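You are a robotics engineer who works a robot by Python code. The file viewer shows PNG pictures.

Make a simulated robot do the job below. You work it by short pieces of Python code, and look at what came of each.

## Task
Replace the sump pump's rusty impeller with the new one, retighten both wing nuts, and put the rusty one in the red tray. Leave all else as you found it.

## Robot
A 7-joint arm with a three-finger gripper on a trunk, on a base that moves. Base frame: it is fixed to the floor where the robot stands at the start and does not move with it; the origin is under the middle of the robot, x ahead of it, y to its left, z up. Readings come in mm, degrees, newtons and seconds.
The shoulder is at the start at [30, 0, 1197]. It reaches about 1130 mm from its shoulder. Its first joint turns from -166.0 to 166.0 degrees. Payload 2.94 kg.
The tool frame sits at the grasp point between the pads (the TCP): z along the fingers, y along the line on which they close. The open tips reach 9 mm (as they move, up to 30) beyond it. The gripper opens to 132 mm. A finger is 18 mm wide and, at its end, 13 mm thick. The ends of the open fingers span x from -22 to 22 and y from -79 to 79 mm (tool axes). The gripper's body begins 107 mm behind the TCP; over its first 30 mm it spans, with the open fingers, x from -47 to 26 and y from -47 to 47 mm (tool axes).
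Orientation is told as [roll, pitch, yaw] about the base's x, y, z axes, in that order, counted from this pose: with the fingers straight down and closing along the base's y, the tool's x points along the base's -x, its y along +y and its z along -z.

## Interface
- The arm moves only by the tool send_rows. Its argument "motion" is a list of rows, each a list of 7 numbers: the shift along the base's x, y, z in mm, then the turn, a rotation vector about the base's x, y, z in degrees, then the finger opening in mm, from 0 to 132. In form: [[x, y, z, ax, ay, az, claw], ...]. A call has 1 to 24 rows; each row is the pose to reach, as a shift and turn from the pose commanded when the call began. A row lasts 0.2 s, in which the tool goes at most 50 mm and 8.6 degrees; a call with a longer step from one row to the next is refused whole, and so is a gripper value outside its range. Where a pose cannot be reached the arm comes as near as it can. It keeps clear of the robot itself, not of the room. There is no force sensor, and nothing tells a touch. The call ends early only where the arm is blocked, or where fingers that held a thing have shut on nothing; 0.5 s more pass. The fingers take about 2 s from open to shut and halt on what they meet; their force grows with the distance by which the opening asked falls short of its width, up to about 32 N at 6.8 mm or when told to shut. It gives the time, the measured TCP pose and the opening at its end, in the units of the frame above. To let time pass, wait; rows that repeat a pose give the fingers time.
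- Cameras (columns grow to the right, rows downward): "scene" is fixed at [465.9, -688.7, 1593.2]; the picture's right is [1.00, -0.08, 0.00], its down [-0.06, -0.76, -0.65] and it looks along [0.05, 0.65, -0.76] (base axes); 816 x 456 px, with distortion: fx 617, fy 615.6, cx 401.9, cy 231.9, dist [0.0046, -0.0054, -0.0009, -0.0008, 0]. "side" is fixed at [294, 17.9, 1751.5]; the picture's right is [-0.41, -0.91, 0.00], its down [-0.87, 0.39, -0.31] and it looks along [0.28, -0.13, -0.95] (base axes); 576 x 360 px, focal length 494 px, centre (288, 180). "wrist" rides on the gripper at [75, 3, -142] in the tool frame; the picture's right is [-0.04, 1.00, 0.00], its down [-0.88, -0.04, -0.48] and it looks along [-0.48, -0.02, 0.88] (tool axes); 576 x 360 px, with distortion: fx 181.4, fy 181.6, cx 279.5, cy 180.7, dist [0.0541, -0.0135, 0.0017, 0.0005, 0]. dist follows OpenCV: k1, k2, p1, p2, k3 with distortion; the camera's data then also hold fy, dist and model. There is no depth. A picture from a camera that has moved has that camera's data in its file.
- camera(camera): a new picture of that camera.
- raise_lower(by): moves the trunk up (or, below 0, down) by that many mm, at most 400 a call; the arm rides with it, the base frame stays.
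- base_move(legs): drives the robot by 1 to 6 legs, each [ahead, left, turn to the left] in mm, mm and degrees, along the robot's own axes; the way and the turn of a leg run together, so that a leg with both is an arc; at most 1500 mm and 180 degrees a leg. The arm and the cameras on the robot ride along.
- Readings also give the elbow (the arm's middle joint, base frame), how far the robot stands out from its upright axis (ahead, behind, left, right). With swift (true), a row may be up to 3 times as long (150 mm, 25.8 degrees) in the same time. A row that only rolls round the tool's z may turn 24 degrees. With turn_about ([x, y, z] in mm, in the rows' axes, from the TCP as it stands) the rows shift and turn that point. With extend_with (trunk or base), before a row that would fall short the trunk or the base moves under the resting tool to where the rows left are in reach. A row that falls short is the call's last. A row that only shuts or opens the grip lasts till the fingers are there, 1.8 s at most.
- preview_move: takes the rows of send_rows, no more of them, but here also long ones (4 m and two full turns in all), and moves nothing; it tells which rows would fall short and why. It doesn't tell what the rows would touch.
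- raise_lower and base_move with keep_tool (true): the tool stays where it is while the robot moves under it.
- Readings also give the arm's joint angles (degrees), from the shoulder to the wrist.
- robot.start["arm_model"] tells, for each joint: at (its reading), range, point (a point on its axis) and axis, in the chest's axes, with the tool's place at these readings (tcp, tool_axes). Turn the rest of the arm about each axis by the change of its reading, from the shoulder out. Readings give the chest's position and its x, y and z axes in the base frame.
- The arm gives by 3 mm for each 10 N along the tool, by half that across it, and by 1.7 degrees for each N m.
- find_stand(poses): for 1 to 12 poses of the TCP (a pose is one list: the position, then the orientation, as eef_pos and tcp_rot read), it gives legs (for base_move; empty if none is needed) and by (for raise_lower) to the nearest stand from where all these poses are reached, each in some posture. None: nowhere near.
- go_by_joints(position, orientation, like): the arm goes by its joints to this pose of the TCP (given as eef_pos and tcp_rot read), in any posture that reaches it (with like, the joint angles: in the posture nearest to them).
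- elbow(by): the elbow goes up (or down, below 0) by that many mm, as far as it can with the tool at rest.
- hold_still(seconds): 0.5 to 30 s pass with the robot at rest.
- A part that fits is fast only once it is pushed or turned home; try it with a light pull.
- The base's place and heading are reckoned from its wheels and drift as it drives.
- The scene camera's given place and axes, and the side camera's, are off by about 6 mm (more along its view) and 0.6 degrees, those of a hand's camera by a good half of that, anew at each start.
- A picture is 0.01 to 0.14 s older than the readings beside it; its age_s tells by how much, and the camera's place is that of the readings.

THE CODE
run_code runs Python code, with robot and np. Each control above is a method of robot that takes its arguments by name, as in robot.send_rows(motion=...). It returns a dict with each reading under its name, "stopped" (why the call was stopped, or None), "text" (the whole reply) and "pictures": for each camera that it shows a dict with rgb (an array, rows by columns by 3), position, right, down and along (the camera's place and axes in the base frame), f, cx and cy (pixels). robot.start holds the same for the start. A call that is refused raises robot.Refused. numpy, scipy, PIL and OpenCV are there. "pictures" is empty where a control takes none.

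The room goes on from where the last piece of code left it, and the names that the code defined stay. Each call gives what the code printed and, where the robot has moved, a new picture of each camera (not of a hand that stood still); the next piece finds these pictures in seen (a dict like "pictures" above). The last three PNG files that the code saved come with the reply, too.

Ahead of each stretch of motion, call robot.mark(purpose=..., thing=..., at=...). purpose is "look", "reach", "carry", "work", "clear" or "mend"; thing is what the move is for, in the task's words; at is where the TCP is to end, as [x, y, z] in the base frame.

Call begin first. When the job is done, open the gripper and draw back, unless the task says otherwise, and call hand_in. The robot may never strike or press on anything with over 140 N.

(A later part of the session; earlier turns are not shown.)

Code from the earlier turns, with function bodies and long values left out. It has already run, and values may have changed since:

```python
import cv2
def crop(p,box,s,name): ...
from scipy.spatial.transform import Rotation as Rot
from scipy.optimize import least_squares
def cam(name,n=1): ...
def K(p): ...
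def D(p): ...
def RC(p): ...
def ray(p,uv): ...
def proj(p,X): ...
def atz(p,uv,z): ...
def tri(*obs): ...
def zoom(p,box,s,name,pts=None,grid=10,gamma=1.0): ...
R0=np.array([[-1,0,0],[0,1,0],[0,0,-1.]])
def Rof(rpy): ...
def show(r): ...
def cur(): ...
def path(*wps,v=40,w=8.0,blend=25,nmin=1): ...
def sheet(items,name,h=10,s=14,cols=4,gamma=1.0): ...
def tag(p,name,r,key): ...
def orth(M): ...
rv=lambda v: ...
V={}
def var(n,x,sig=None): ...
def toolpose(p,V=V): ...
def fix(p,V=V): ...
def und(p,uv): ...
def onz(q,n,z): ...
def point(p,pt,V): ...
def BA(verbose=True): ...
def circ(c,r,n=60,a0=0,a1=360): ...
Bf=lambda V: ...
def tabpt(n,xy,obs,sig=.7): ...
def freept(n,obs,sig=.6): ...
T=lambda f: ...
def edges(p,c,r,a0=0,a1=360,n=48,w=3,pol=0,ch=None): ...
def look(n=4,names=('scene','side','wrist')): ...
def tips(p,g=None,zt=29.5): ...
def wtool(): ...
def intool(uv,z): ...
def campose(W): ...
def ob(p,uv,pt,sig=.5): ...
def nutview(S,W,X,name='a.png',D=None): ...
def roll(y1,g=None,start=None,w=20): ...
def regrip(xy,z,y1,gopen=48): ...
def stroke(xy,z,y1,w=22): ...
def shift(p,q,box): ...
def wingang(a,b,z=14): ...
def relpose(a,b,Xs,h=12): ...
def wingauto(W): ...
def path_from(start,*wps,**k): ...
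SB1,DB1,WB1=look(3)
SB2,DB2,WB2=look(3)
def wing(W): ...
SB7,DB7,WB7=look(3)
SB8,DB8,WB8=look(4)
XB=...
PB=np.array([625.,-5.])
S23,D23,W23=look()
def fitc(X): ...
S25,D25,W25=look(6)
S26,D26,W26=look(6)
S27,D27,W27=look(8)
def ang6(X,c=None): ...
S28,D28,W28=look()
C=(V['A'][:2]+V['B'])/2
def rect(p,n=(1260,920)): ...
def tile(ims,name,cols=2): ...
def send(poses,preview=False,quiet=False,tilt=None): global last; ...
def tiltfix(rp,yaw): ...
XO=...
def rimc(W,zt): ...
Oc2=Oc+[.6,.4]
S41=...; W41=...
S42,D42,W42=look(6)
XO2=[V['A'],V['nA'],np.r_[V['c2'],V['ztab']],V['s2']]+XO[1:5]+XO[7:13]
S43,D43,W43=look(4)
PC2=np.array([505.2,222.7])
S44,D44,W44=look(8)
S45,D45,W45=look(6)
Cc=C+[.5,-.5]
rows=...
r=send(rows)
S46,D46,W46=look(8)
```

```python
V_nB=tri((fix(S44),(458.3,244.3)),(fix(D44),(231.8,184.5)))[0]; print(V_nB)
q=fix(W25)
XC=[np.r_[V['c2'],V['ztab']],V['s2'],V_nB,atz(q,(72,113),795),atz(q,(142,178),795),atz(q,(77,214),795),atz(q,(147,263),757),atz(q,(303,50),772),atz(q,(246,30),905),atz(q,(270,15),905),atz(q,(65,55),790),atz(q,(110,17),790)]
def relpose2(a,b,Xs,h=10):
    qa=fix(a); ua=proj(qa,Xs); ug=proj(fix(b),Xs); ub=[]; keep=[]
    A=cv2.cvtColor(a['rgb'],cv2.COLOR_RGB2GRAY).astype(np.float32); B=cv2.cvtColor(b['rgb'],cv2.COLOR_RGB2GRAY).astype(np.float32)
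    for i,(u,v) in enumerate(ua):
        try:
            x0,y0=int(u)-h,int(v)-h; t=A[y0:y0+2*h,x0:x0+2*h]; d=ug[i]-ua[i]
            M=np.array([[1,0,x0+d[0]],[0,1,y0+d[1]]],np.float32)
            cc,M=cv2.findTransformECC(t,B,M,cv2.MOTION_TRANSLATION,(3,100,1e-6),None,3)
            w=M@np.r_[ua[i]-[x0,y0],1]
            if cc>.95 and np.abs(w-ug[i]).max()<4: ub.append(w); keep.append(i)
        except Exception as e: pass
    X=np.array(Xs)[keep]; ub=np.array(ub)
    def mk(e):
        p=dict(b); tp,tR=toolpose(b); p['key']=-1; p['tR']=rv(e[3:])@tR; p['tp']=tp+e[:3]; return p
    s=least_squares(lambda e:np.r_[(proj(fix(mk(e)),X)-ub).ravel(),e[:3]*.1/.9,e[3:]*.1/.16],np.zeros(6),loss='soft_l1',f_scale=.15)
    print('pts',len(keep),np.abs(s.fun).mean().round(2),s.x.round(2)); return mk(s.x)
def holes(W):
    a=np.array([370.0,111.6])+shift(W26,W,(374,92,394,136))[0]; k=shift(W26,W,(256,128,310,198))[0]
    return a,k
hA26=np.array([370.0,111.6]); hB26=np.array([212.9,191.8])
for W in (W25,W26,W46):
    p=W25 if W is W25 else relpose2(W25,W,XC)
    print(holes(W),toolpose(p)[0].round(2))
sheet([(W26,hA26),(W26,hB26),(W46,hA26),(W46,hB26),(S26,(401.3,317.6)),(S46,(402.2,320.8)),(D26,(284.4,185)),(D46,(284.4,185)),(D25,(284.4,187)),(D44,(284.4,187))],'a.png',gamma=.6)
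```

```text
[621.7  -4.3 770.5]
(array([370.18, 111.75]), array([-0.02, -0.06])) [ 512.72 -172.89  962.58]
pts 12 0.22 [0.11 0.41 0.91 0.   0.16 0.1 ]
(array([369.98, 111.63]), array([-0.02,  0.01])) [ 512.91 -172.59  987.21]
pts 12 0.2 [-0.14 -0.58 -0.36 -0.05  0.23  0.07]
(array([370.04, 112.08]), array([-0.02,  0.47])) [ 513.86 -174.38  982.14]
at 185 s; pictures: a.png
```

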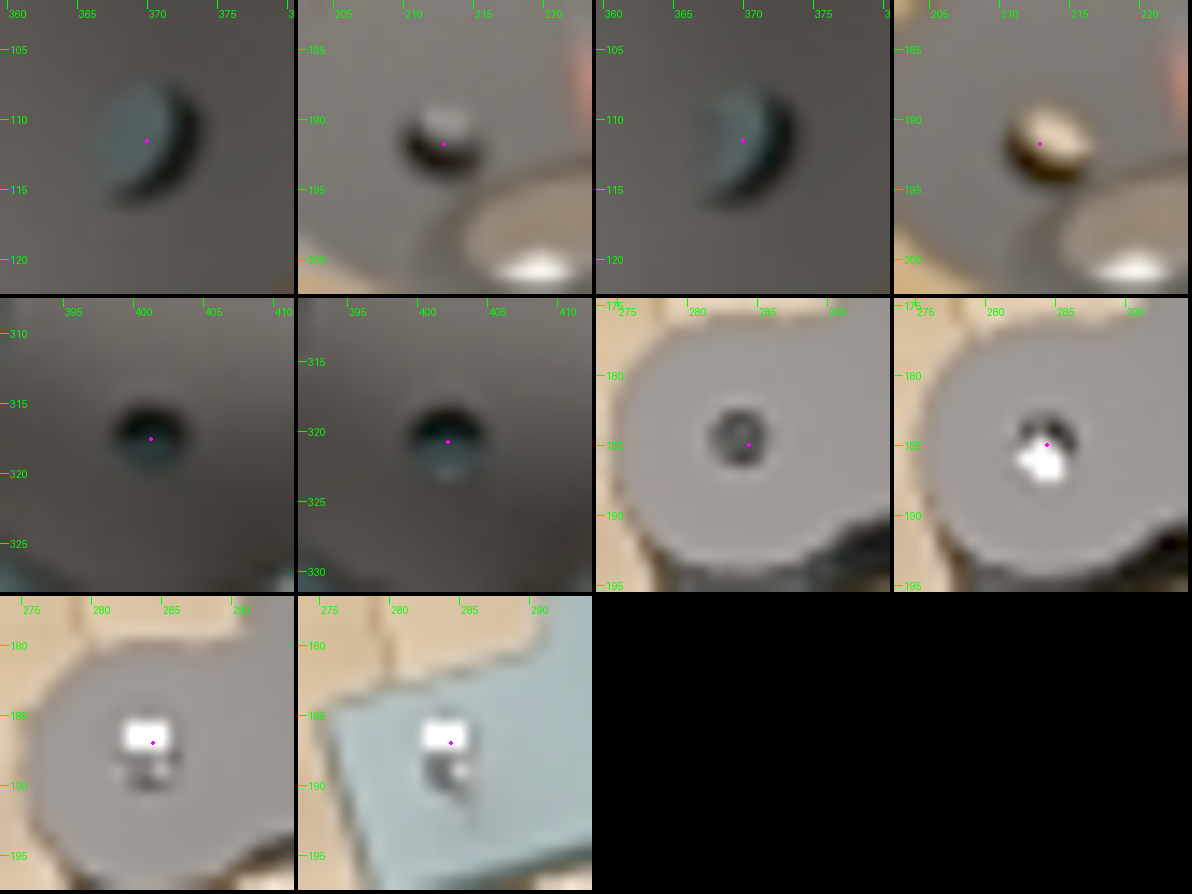

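```python
p46=relpose2(W25,W46,XC)
def w(p,uv,z): tp,tR=toolpose(p); return tp+tR@intool(uv,z)
print('A',w(p46,(370.0,111.9),36.6)-w(W25,(370.15,111.7),36.6),'B',w(p46,(213.5,191.8),36.6)-w(W25,(212.8,191.4),36.6))
print('abs A',w(W25,(370.15,111.7),36.6),'abs B',w(W25,(212.8,191.4),36.6),V['A'],V['B'])
print('scene A',atz(fix(S46),(402.15,320.8),945.6)-atz(fix(S46),(401.5,323.8),936.3),'at lift',atz(fix(S46),(401.3,317.5),950.6)-atz(fix(S46),(401.5,323.8),936.3))
print('side B',atz(fix(D46),(284.4,184.9),945.6)-atz(fix(D46),(284.1,186.5),936.3),'at lift',atz(fix(D46),(283.7,184.5),950.6)-atz(fix(D46),(284.1,186.5),936.3))
print(Rot.from_matrix(toolpose(p46)[1]@R0.T).as_euler('xyz',degrees=True),Rot.from_matrix(toolpose(W25)[1]@R0.T).as_euler('xyz',degrees=True))
```

```text
pts 12 0.2 [-0.14 -0.58 -0.36 -0.05  0.23  0.07]
A [ 0.91060999 -1.15457608 19.22118482] B [ 0.4098621  -1.62479486 19.89355589]
abs A [ 500.75350607 -266.29386803  925.70895733] abs B [527.26267346 -82.40767041 926.22809585] [ 500.30447858 -265.88475635  936.33747696] [525.99936636 -81.76967354]
scene A [ 0.71844345 -1.67796341  9.3       ] at lift [-0.1685513  -0.00521918 14.3       ]
side B [-0.26383546 -0.49713024  9.3       ] at lift [-0.57624425  0.90878256 14.3       ]
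[ -0.234827    -0.36042973 146.07189981] [ -0.06280065  -0.23918355 146.16176788]
at 185 s; pictures: none, as the robot has not moved
```

```python
Cc=Cc+[-.5,1.35]
r=send([(*Cc,981.5,145.9,0),(*Cc,979.3,145.9,0)],tilt=tiltfix([-.15,-.12],146))
S47,D47,W47=look(8)
p47=relpose2(W25,W47,XC)
eA=w(p47,(370.0,111.9),36.6)-w(W25,(370.15,111.7),36.6); eB=w(p47,(213.5,191.8),36.6)-w(W25,(212.8,191.4),36.6); print(eA,eB)
sheet([(S47,proj(fix(S47),[*V['A'][:2],926+eA[2]])[0]),(D47,proj(fix(D47),[*V['B'][:2],926+eB[2]])[0]),(W47,hA26),(W47,hB26)],'a.png',gamma=.6)
```

```text
cmd [ 513.2 -173.   979.3] 145.9 0.0
{'time_s': 185.9, 'eef_pos': [514.2, -173.4, 977.8], 'tcp_rot': [0.2, -0.1, 146.1], 'opening': 50.9, 'joint angles': [19.7, 9.8, 34.7, 97.9, -0.2, 37.5, -165.5], 'stopped': None}
pts 12 0.24 [-0.57  0.38  0.72  0.22  0.06  0.02]
[ 0.70214771  0.01159177 16.08873758] [ 0.03644346 -0.43158795 15.8008433 ]
at 186 s; pictures: scene, wrist, side, a.png
```

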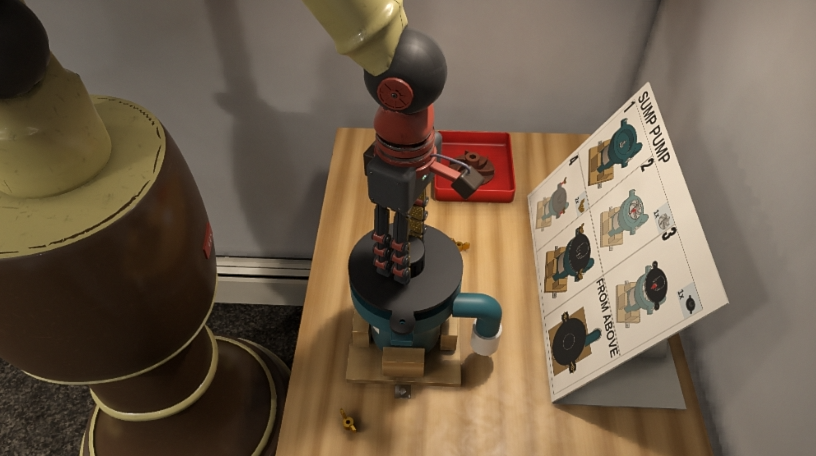

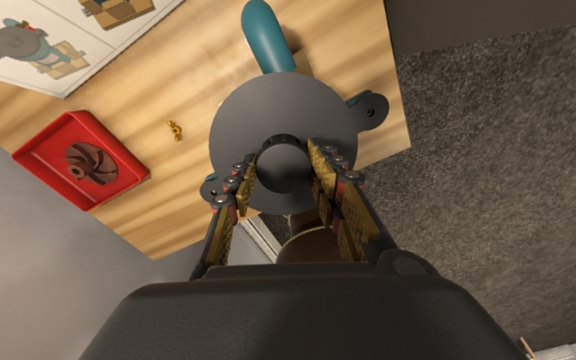

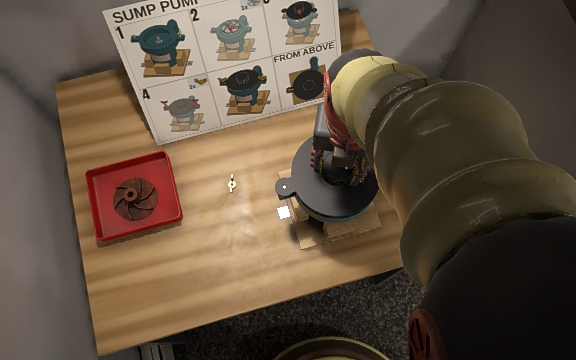

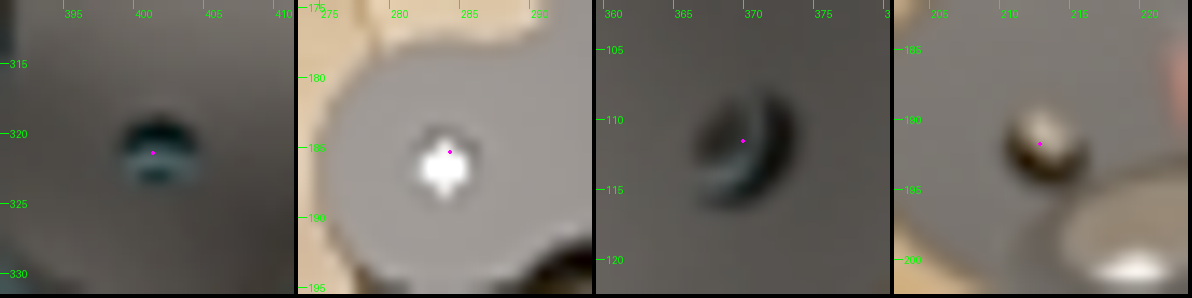

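```python
Cc=Cc+[-.35,.1]
r=send([(*Cc,z,145.7,0) for z in (977.5,975,971)])
S48,D48,W48=look(4); p48=relpose2(W25,W48,XC); z48=toolpose(p48)[0][2]; print(z48,holes(W48))
if z48<973.5:
    r=send([(*Cc,z,145.7,0) for z in (966,962,959.5)])
S49,D49,W49=look(8); p49=relpose2(W25,W49,XC); print(toolpose(p49)[0],holes(W49))
tile([zoom(w_,(190,65,400,225),3.2,'/tmp/t.jpg',gamma=.7) for w_ in (W49,W25)]+[zoom(s,(370,295,435,350),10,'/tmp/t.jpg',gamma=.7,grid=5) for s in (S49,S25)],'a.png')
```

```text
cmd [ 512.8 -172.9  971. ] 145.7 0.0
{'time_s': 187.1, 'eef_pos': [512.7, -172.4, 969.8], 'tcp_rot': [0.2, -0.1, 146.0], 'opening': 50.9, 'joint angles': [19.7, 10.3, 35.2, 97.9, -0.1, 36.5, -165.5], 'stopped': None}
pts 12 0.12 [-0.16 -0.49  0.19  0.04  0.02  0.05]
969.9908546868687 (array([370.09, 112.12]), array([-0.01,  0.46]))
cmd [ 512.8 -172.9  959.5] 145.7 0.0
{'time_s': 187.9, 'eef_pos': [512.5, -173.8, 962.7], 'tcp_rot': [-0.5, 0.0, 145.6], 'opening': 50.9, 'joint angles': [20.1, 10.8, 35.7, 97.8, 0.7, 35.3, -166.2], 'stopped': None}
pts 12 0.1 [ 0.78  0.41 -0.06 -0.15  0.17  0.15]
[ 513.28188855 -173.39369899  962.63991717] (array([370.16, 112.26]), array([-0.03,  0.43]))
at 188 s; pictures: scene, wrist, side, a.png
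```

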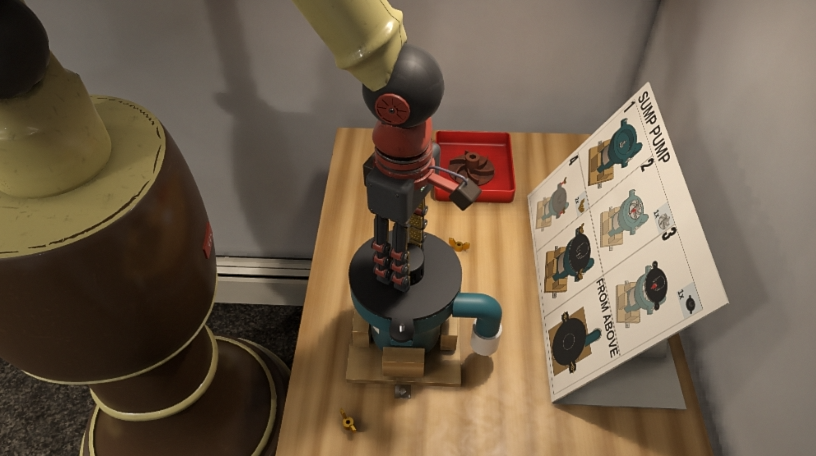

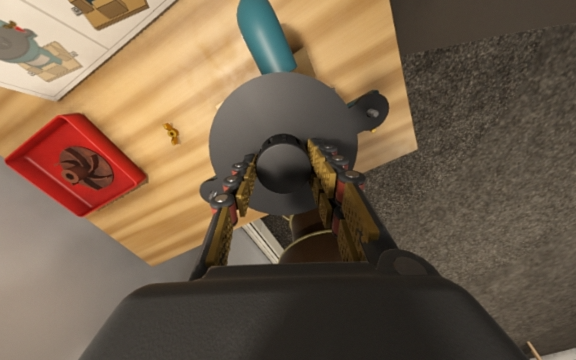

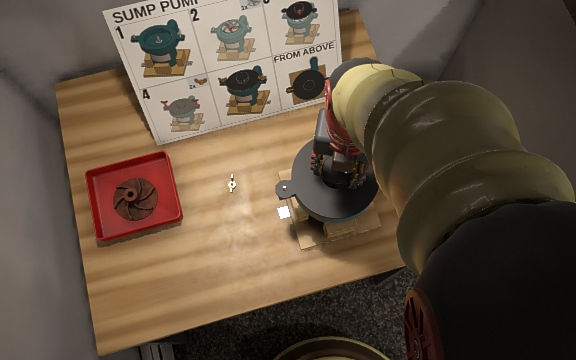

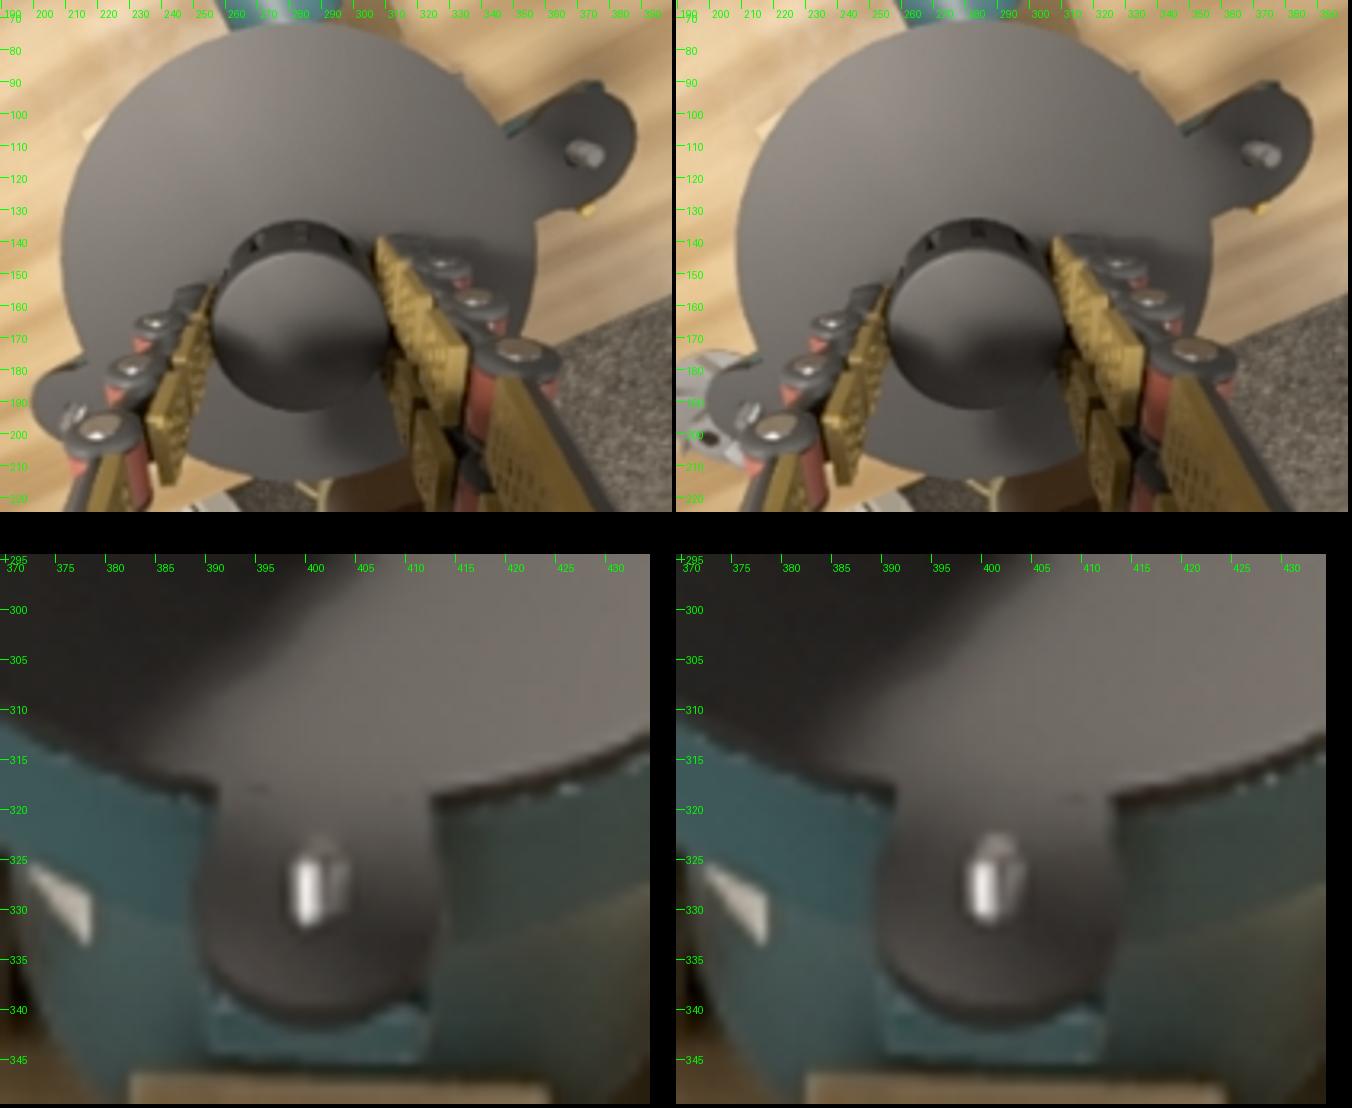

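```python
robot.mark(purpose='clear',thing='pump cover',at=[*C.round(1),1005])
r=send([(*Cc,962.5,145.7,68)])
PB2=np.array([623.0,-4.9])
robot.mark(purpose='reach',thing='far wing nut',at=[623,-4.3,794])
rows=[(*Cc,974,145.7,68)]
rows+=path_from(rows[-1],(*Cc,1022,146,68),(*PB2,1015,153.5,40),(*PB2,806,153.5,32),v=44,blend=40)+[(*PB2,794.3,153.5,32)]
print(np.array(rows).round())
r=send(rows)
S50,D50,W50=look(8); nutview(S50,W50,[*PB,770],'a.png'); print(shift(W23,W50,(272,142,295,186)))
tile([zoom(s,(340,205,470,350),5,'/tmp/t.jpg',gamma=.7) for s in (S50,S23)],'b.png')
```

```text
cmd [ 512.8 -172.9  962.5] 145.7 68.0
{'time_s': 188.9, 'eef_pos': [512.1, -172.7, 961.4], 'tcp_rot': [-0.1, 0.3, 145.5], 'opening': 68.3, 'joint angles': [19.9, 10.7, 35.8, 98.0, 0.1, 35.2, -165.6], 'stopped': None}
[[ 513. -173.  974.  146.   68.]
 [ 513. -173.  996.  146.   68.]
 [ 529. -149. 1020.  147.   64.]
 [ 552. -113. 1019.  149.   58.]
 [ 576.  -77. 1018.  150.   52.]
 [ 599.  -41. 1016.  152.   46.]
 [ 620.  -10.  999.  153.   40.]
 [ 623.   -5.  957.  154.   38.]
 [ 623.   -5.  914.  154.   36.]
 [ 623.   -5.  871.  154.   34.]
 [ 623.   -5.  828.  154.   33.]
 [ 623.   -5.  806.  154.   32.]
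 [ 623.   -5.  794.  154.   32.]]
cmd [623.   -4.9 794.3] 153.5 32.0
{'time_s': 193.0, 'eef_pos': [620.5, -3.2, 793.6], 'tcp_rot': [-0.2, 0.3, 153.7], 'opening': 31.2, 'joint angles': [0.4, 35.0, 37.4, 79.6, 0.1, 27.4, -154.1], 'stopped': None}
(array([1.32, 0.72]), 0.943)
at 193 s; pictures: scene, wrist, side, a.png, b.png
```

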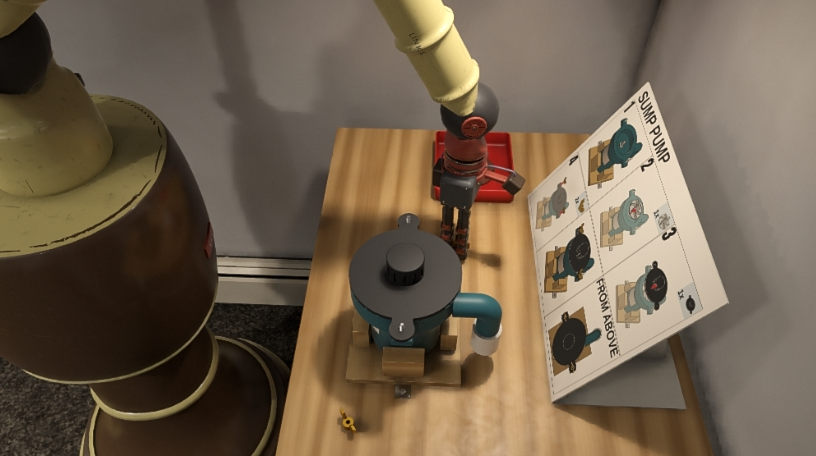

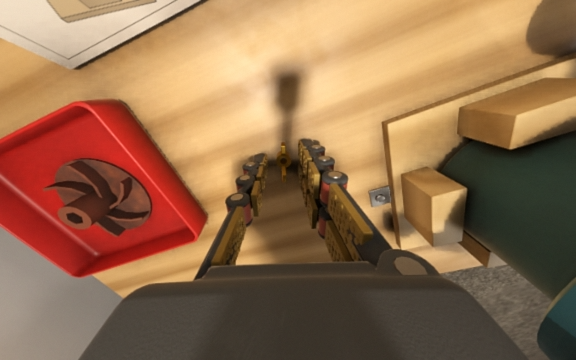

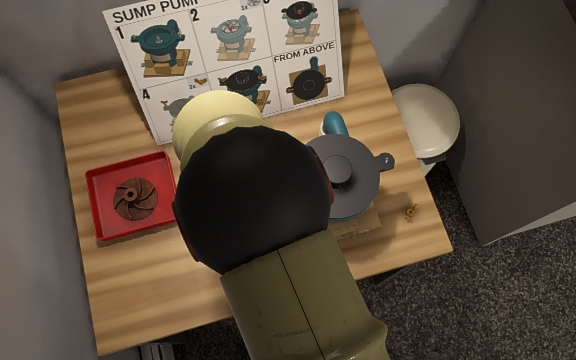

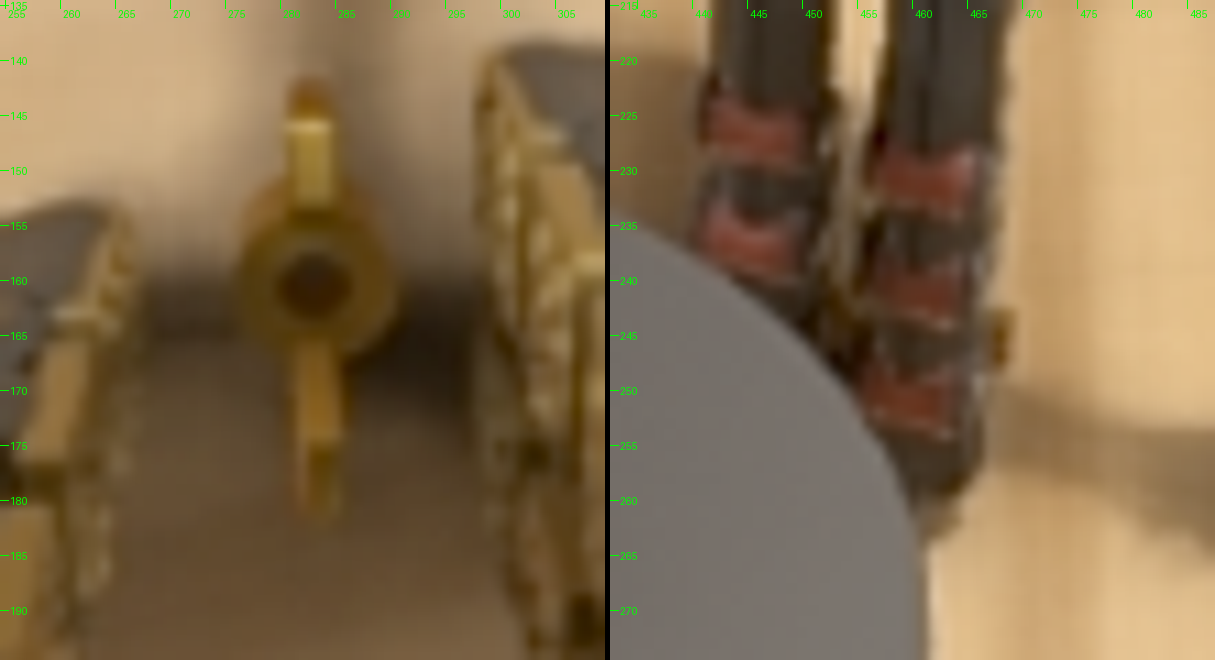

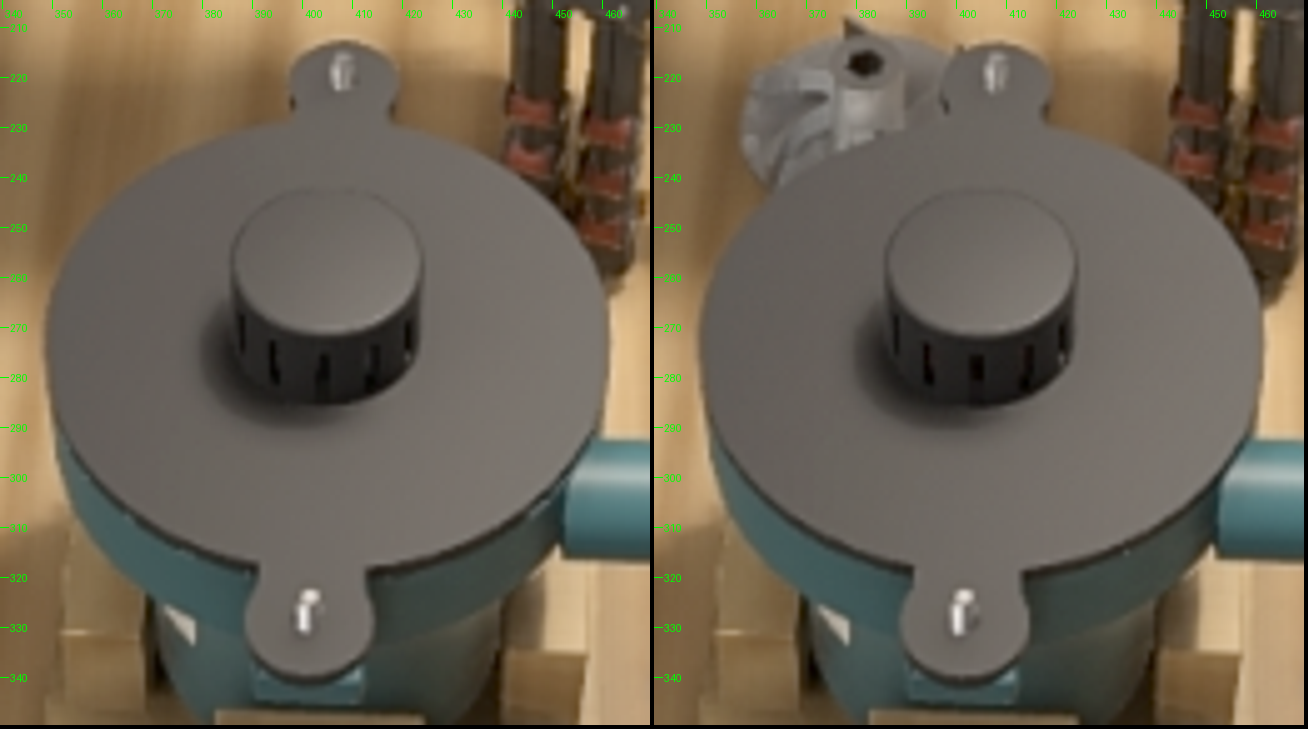

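```python
c=intool((283.2,160.6),23.7)-intool((283.1,162.6),23.7); PB2=PB2+(Rof([0,0,153.5])@c)[:2]; print(c,PB2)
r=send([(*PB2,794.3,153.5,28),(*PB2,794.3,153.5,0)])
S51,D51,W51=look(4); nutview(S51,W51,[*PB,770],'a.png'); assert 11<r['opening']<16
Bc=V['B']+[.6,-.6]
robot.mark(purpose='carry',thing='far wing nut',at=[526,-81.8,964])
rows=[(*PB2,804,153.5,0)]
rows+=path_from(rows[-1],(*PB2,998,154,0),(*Bc,1002,156,0),(*Bc,981,156,0),v=38,blend=35)+[(*Bc,975,156,0)]
print(np.array(rows).round())
r=send(rows)
S52,D52,W52=look(8); nutview(S52,W52,Bf(V),'b.png')
XB2=[x for i,x in enumerate(XB) if i!=1]
def nutw(p,uv,z=24,zb=34): tp,tR=toolpose(p); a=intool(uv,z); return tp+tR@np.r_[a[:2],zb]
refB=nutw(WB1,(283.1,162.5))
for W,uv in ((WB2,(283.1,163.0)),(WB7,(283.0,162.5)),(WB8,(283.0,163.1)),(W52,(283.1,162.6))): print(nutw(relpose2(WB1,W,XB2),uv)-refB)
```

```text
[2.1673886  0.17681985 0.        ] [624.8607739   -6.02532622]
cmd [624.9  -6.  794.3] 153.5 0.0
{'time_s': 194.1, 'eef_pos': [625.4, -4.4, 793.6], 'tcp_rot': [-0.1, 0.3, 153.7], 'opening': 13.6, 'joint angles': [0.5, 35.3, 37.2, 79.2, 0.0, 27.8, -154.2], 'stopped': None}
[[ 625.   -6.  804.  154.    0.]
 [ 625.   -6.  822.  154.    0.]
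 [ 625.   -6.  857.  154.    0.]
 [ 625.   -6.  893.  154.    0.]
 [ 625.   -6.  928.  154.    0.]
 [ 625.   -6.  964.  154.    0.]
 [ 613.  -15.  994.  154.    0.]
 [ 585.  -37. 1000.  155.    0.]
 [ 557.  -58. 1001.  155.    0.]
 [ 530.  -80.  997.  156.    0.]
 [ 527.  -82.  981.  156.    0.]
 [ 527.  -82.  975.  156.    0.]]
cmd [526.6 -82.4 975. ] 156.0 0.0
{'time_s': 197.0, 'eef_pos': [525.5, -82.0, 974.3], 'tcp_rot': [0.2, 0.1, 155.8], 'opening': 13.6, 'joint angles': [9.5, 8.3, 35.8, 99.5, -0.1, 36.2, -165.3], 'stopped': None}
pts 14 0.06 [-1.15 -0.02 -1.03  0.01  0.01 -0.09]
[-0.07528093 -0.02426239 -0.02841392]
pts 14 0.09 [-0.44 -0.41 -1.42  0.01 -0.15  0.32]
[ 0.43804918 -0.15703593  2.48267605]
pts 13 0.12 [ 0.33 -1.25  0.29 -0.09  0.15 -0.48]
[-0.55187614 -0.36182259  6.89423098]
pts 11 0.12 [ 0.42 -0.35 -0.86  0.1   0.11  0.58]
[-1.04779115 -0.99744198 12.9420249 ]
at 197 s; pictures: scene, wrist, side, a.png, b.png
```

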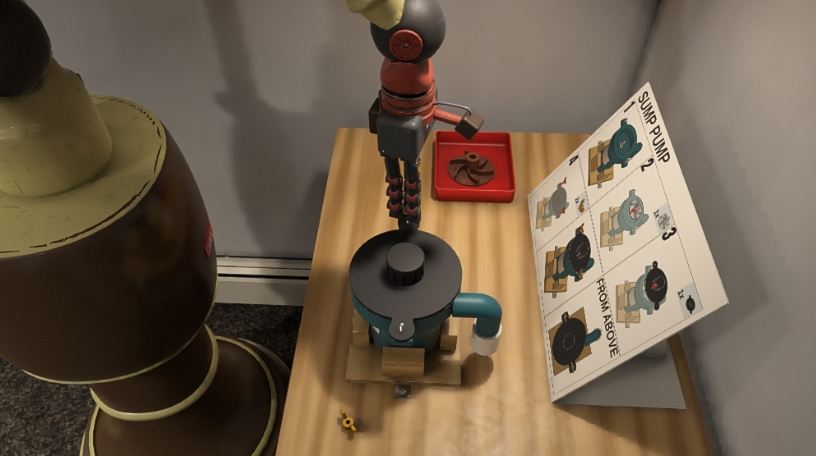

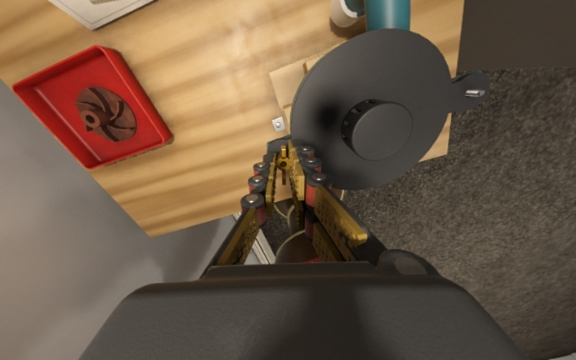

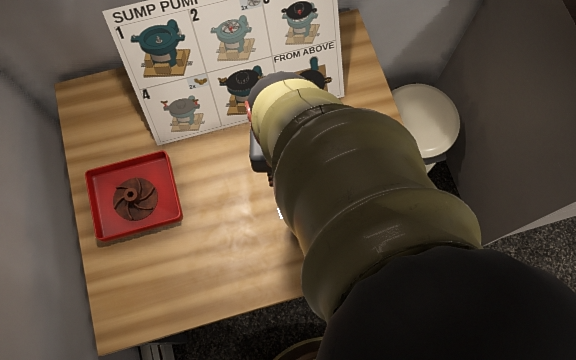

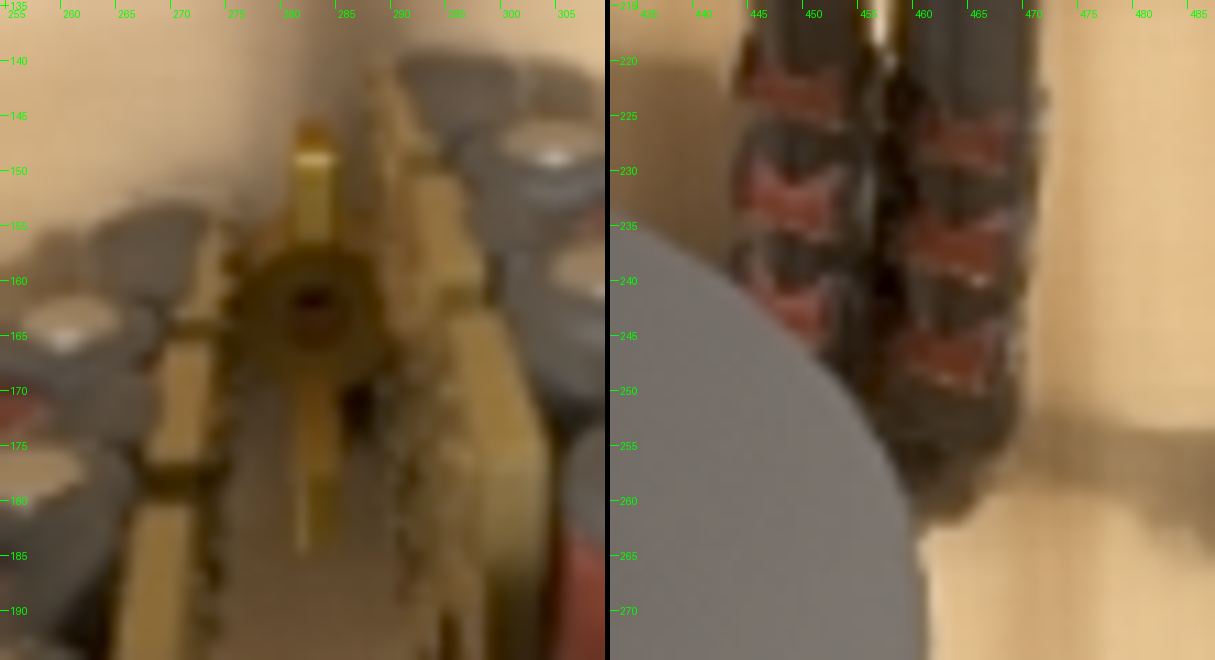

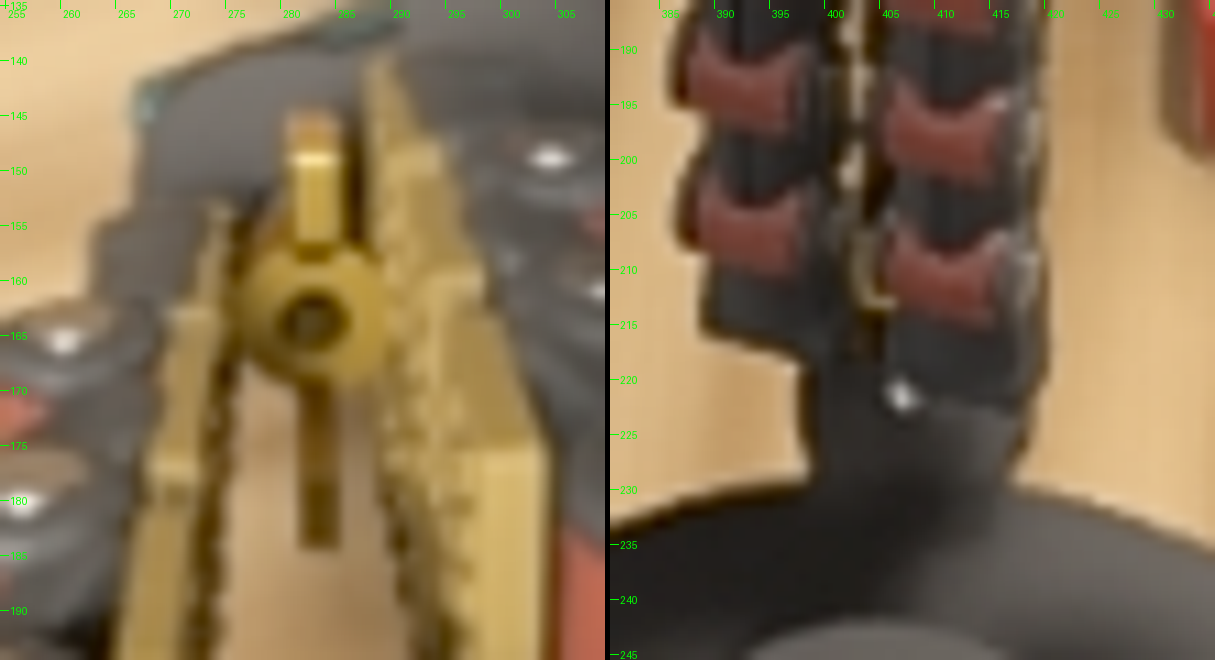

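```python
uvB=(283.0,163.35)
e=nutw(relpose2(WB1,W52,XB2),uvB)-refB; print(e); Bc=Bc-e[:2]
r=send([(*Bc,974,156,0),(*Bc,973,156,0)])
S53,D53,W53=look(8); e=nutw(relpose2(WB1,W53,XB2),uvB)-refB; print(e); nutview(S53,W53,Bf(V),'b.png')
```

```text
pts 11 0.12 [ 0.42 -0.35 -0.86  0.1   0.11  0.58]
[-1.74473592 -0.55024171 12.94223842]
cmd [528.3 -81.8 973. ] 156.0 0.0
{'time_s': 197.5, 'eef_pos': [527.9, -81.4, 972.0], 'tcp_rot': [0.2, 0.0, 155.8], 'opening': 13.6, 'joint angles': [9.5, 8.9, 35.7, 99.0, 0.0, 36.2, -165.3], 'stopped': None}
pts 11 0.17 [ 0.11 -1.46  0.19  0.16 -0.1   0.57]
[ 0.42187329 -0.99707114 11.69486549]
at 198 s; pictures: scene, wrist, side, b.png
```

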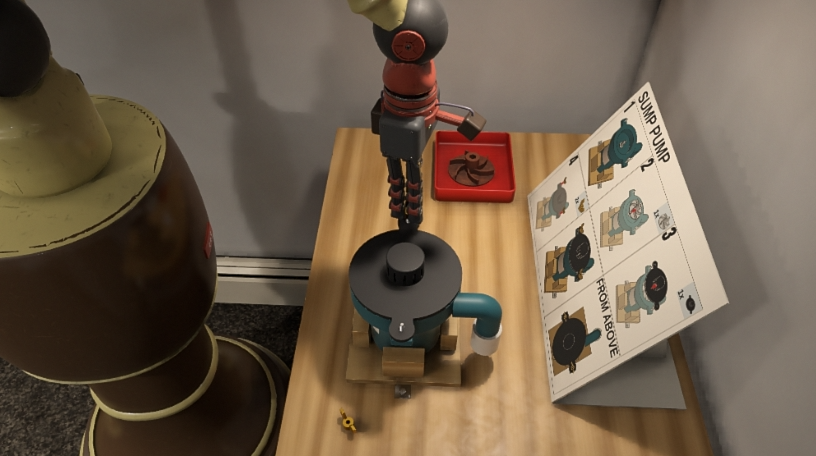

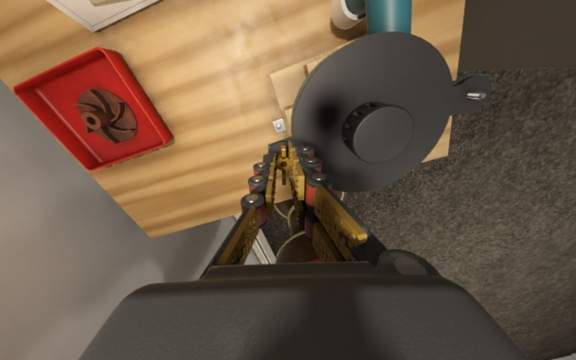

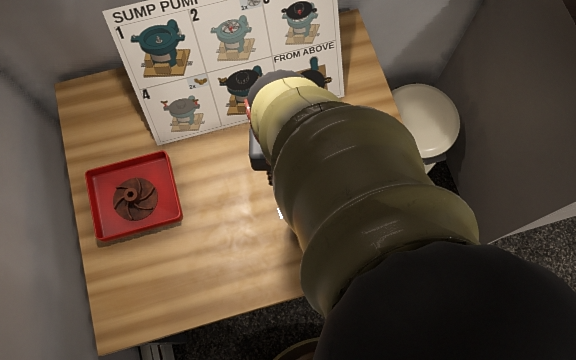

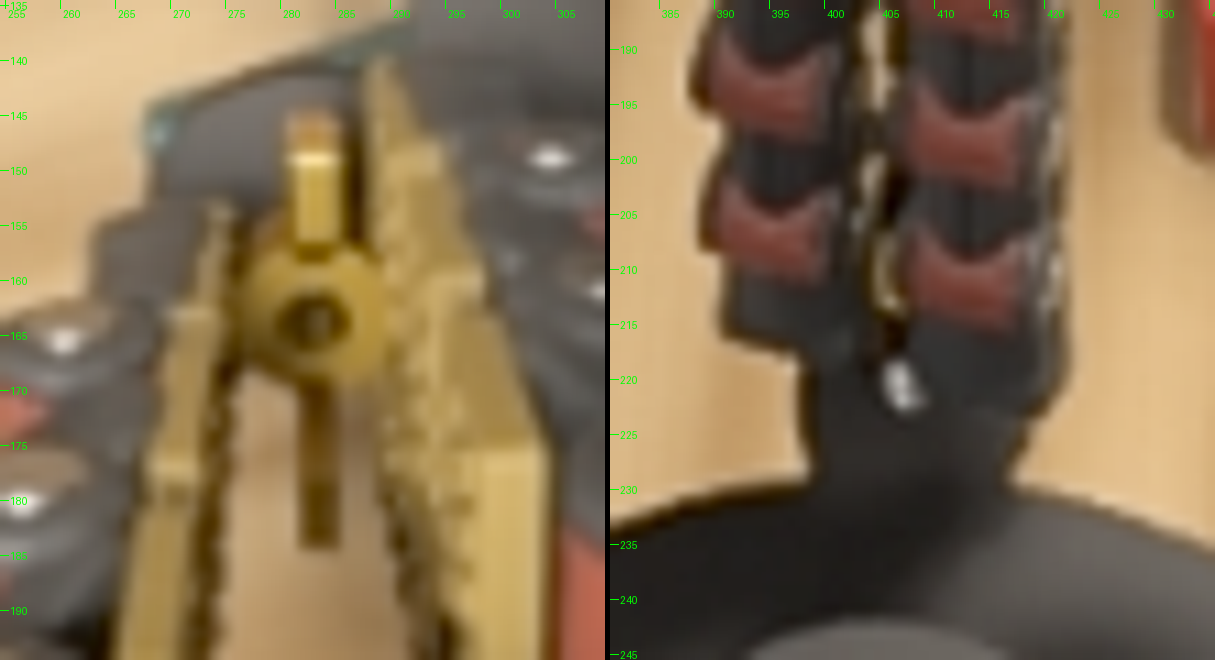

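```python
Bc=Bc+[-.3,.9]
r=send([(*Bc,z,156,0) for z in (972,970,967,963)])
S54,D54,W54=look(6); e=nutw(relpose2(WB1,W54,XB2),uvB)-refB; print(e); nutview(S54,W54,Bf(V),'b.png')
```

```text
cmd [528.  -80.9 963. ] 156.0 0.0
{'time_s': 198.6, 'eef_pos': [527.5, -82.3, 965.3], 'tcp_rot': [0.2, 0.0, 155.8], 'opening': 13.6, 'joint angles': [9.3, 9.5, 36.2, 98.8, -0.1, 35.3, -165.1], 'stopped': None}
pts 14 0.13 [ 0.19  0.36 -1.18  0.09 -0.16  0.58]
[ 0.13469595 -0.12228534  3.62646447]
at 199 s; pictures: scene, wrist, side, b.png
```

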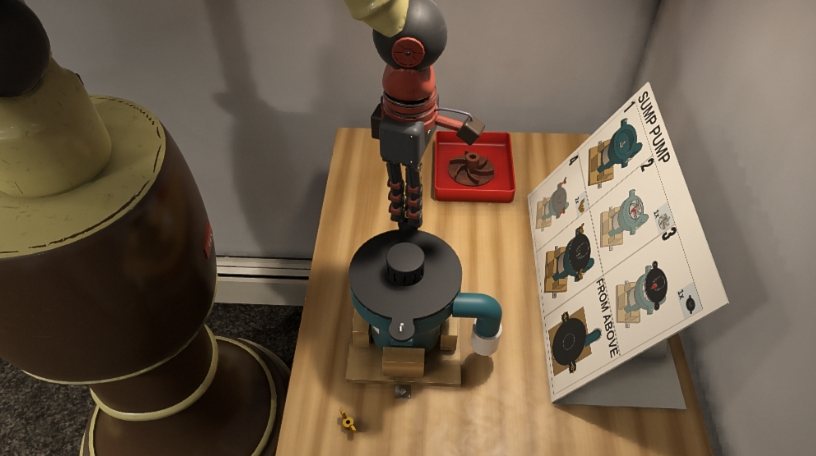

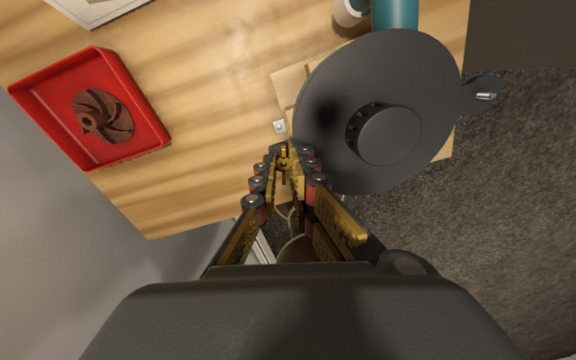

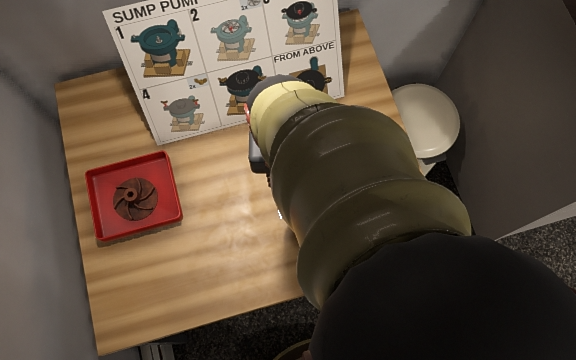

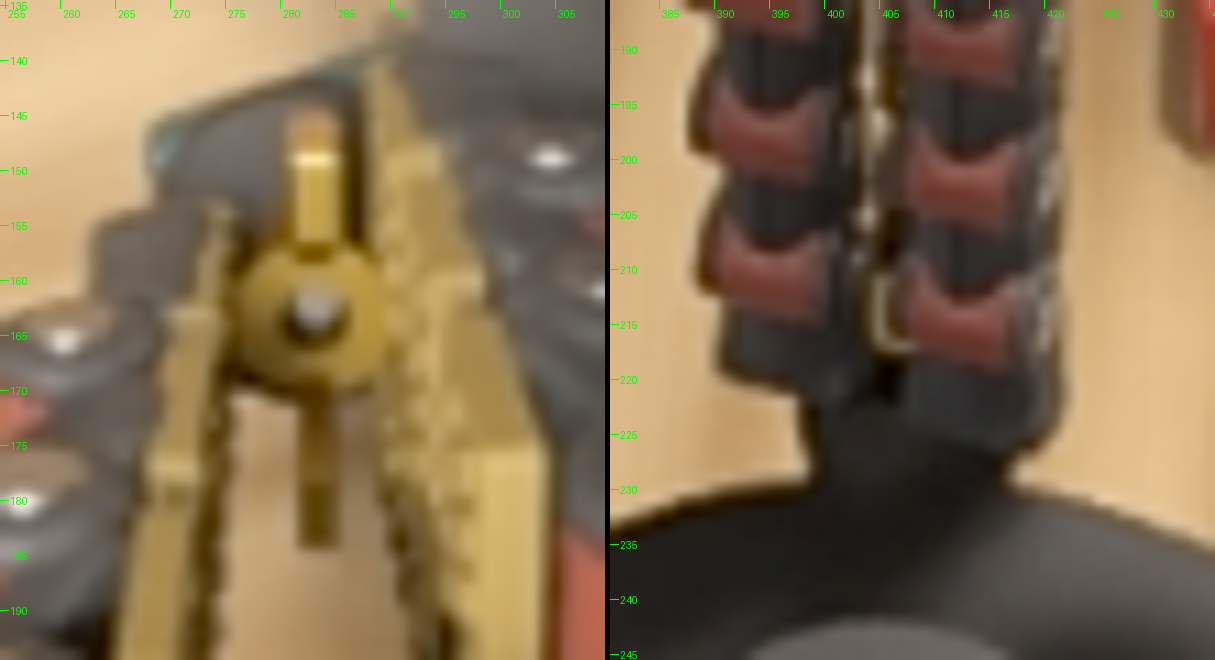

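```python
Bc=np.array([526.9,-81.8])
robot.mark(purpose='work',thing='far wing nut',at=[526,-81.8,960])
r=stroke(Bc,962.5,-174); tB=330
S55,D55,W55=look(4); lag=wing(W55); print(lag); nutview(S55,W55,Bf(V),'a.png')
```

```text
cmd [526.9 -81.8 962.5] -174.0 0.0
{'time_s': 202.4, 'eef_pos': [526.8, -80.4, 963.1], 'tcp_rot': [-0.1, -0.2, -174.0], 'opening': 12.8, 'joint angles': [9.5, 9.5, 36.3, 98.8, 0.2, 35.2, 164.4], 'stopped': None}
2.5
at 202 s; pictures: scene, wrist, side, a.png
```

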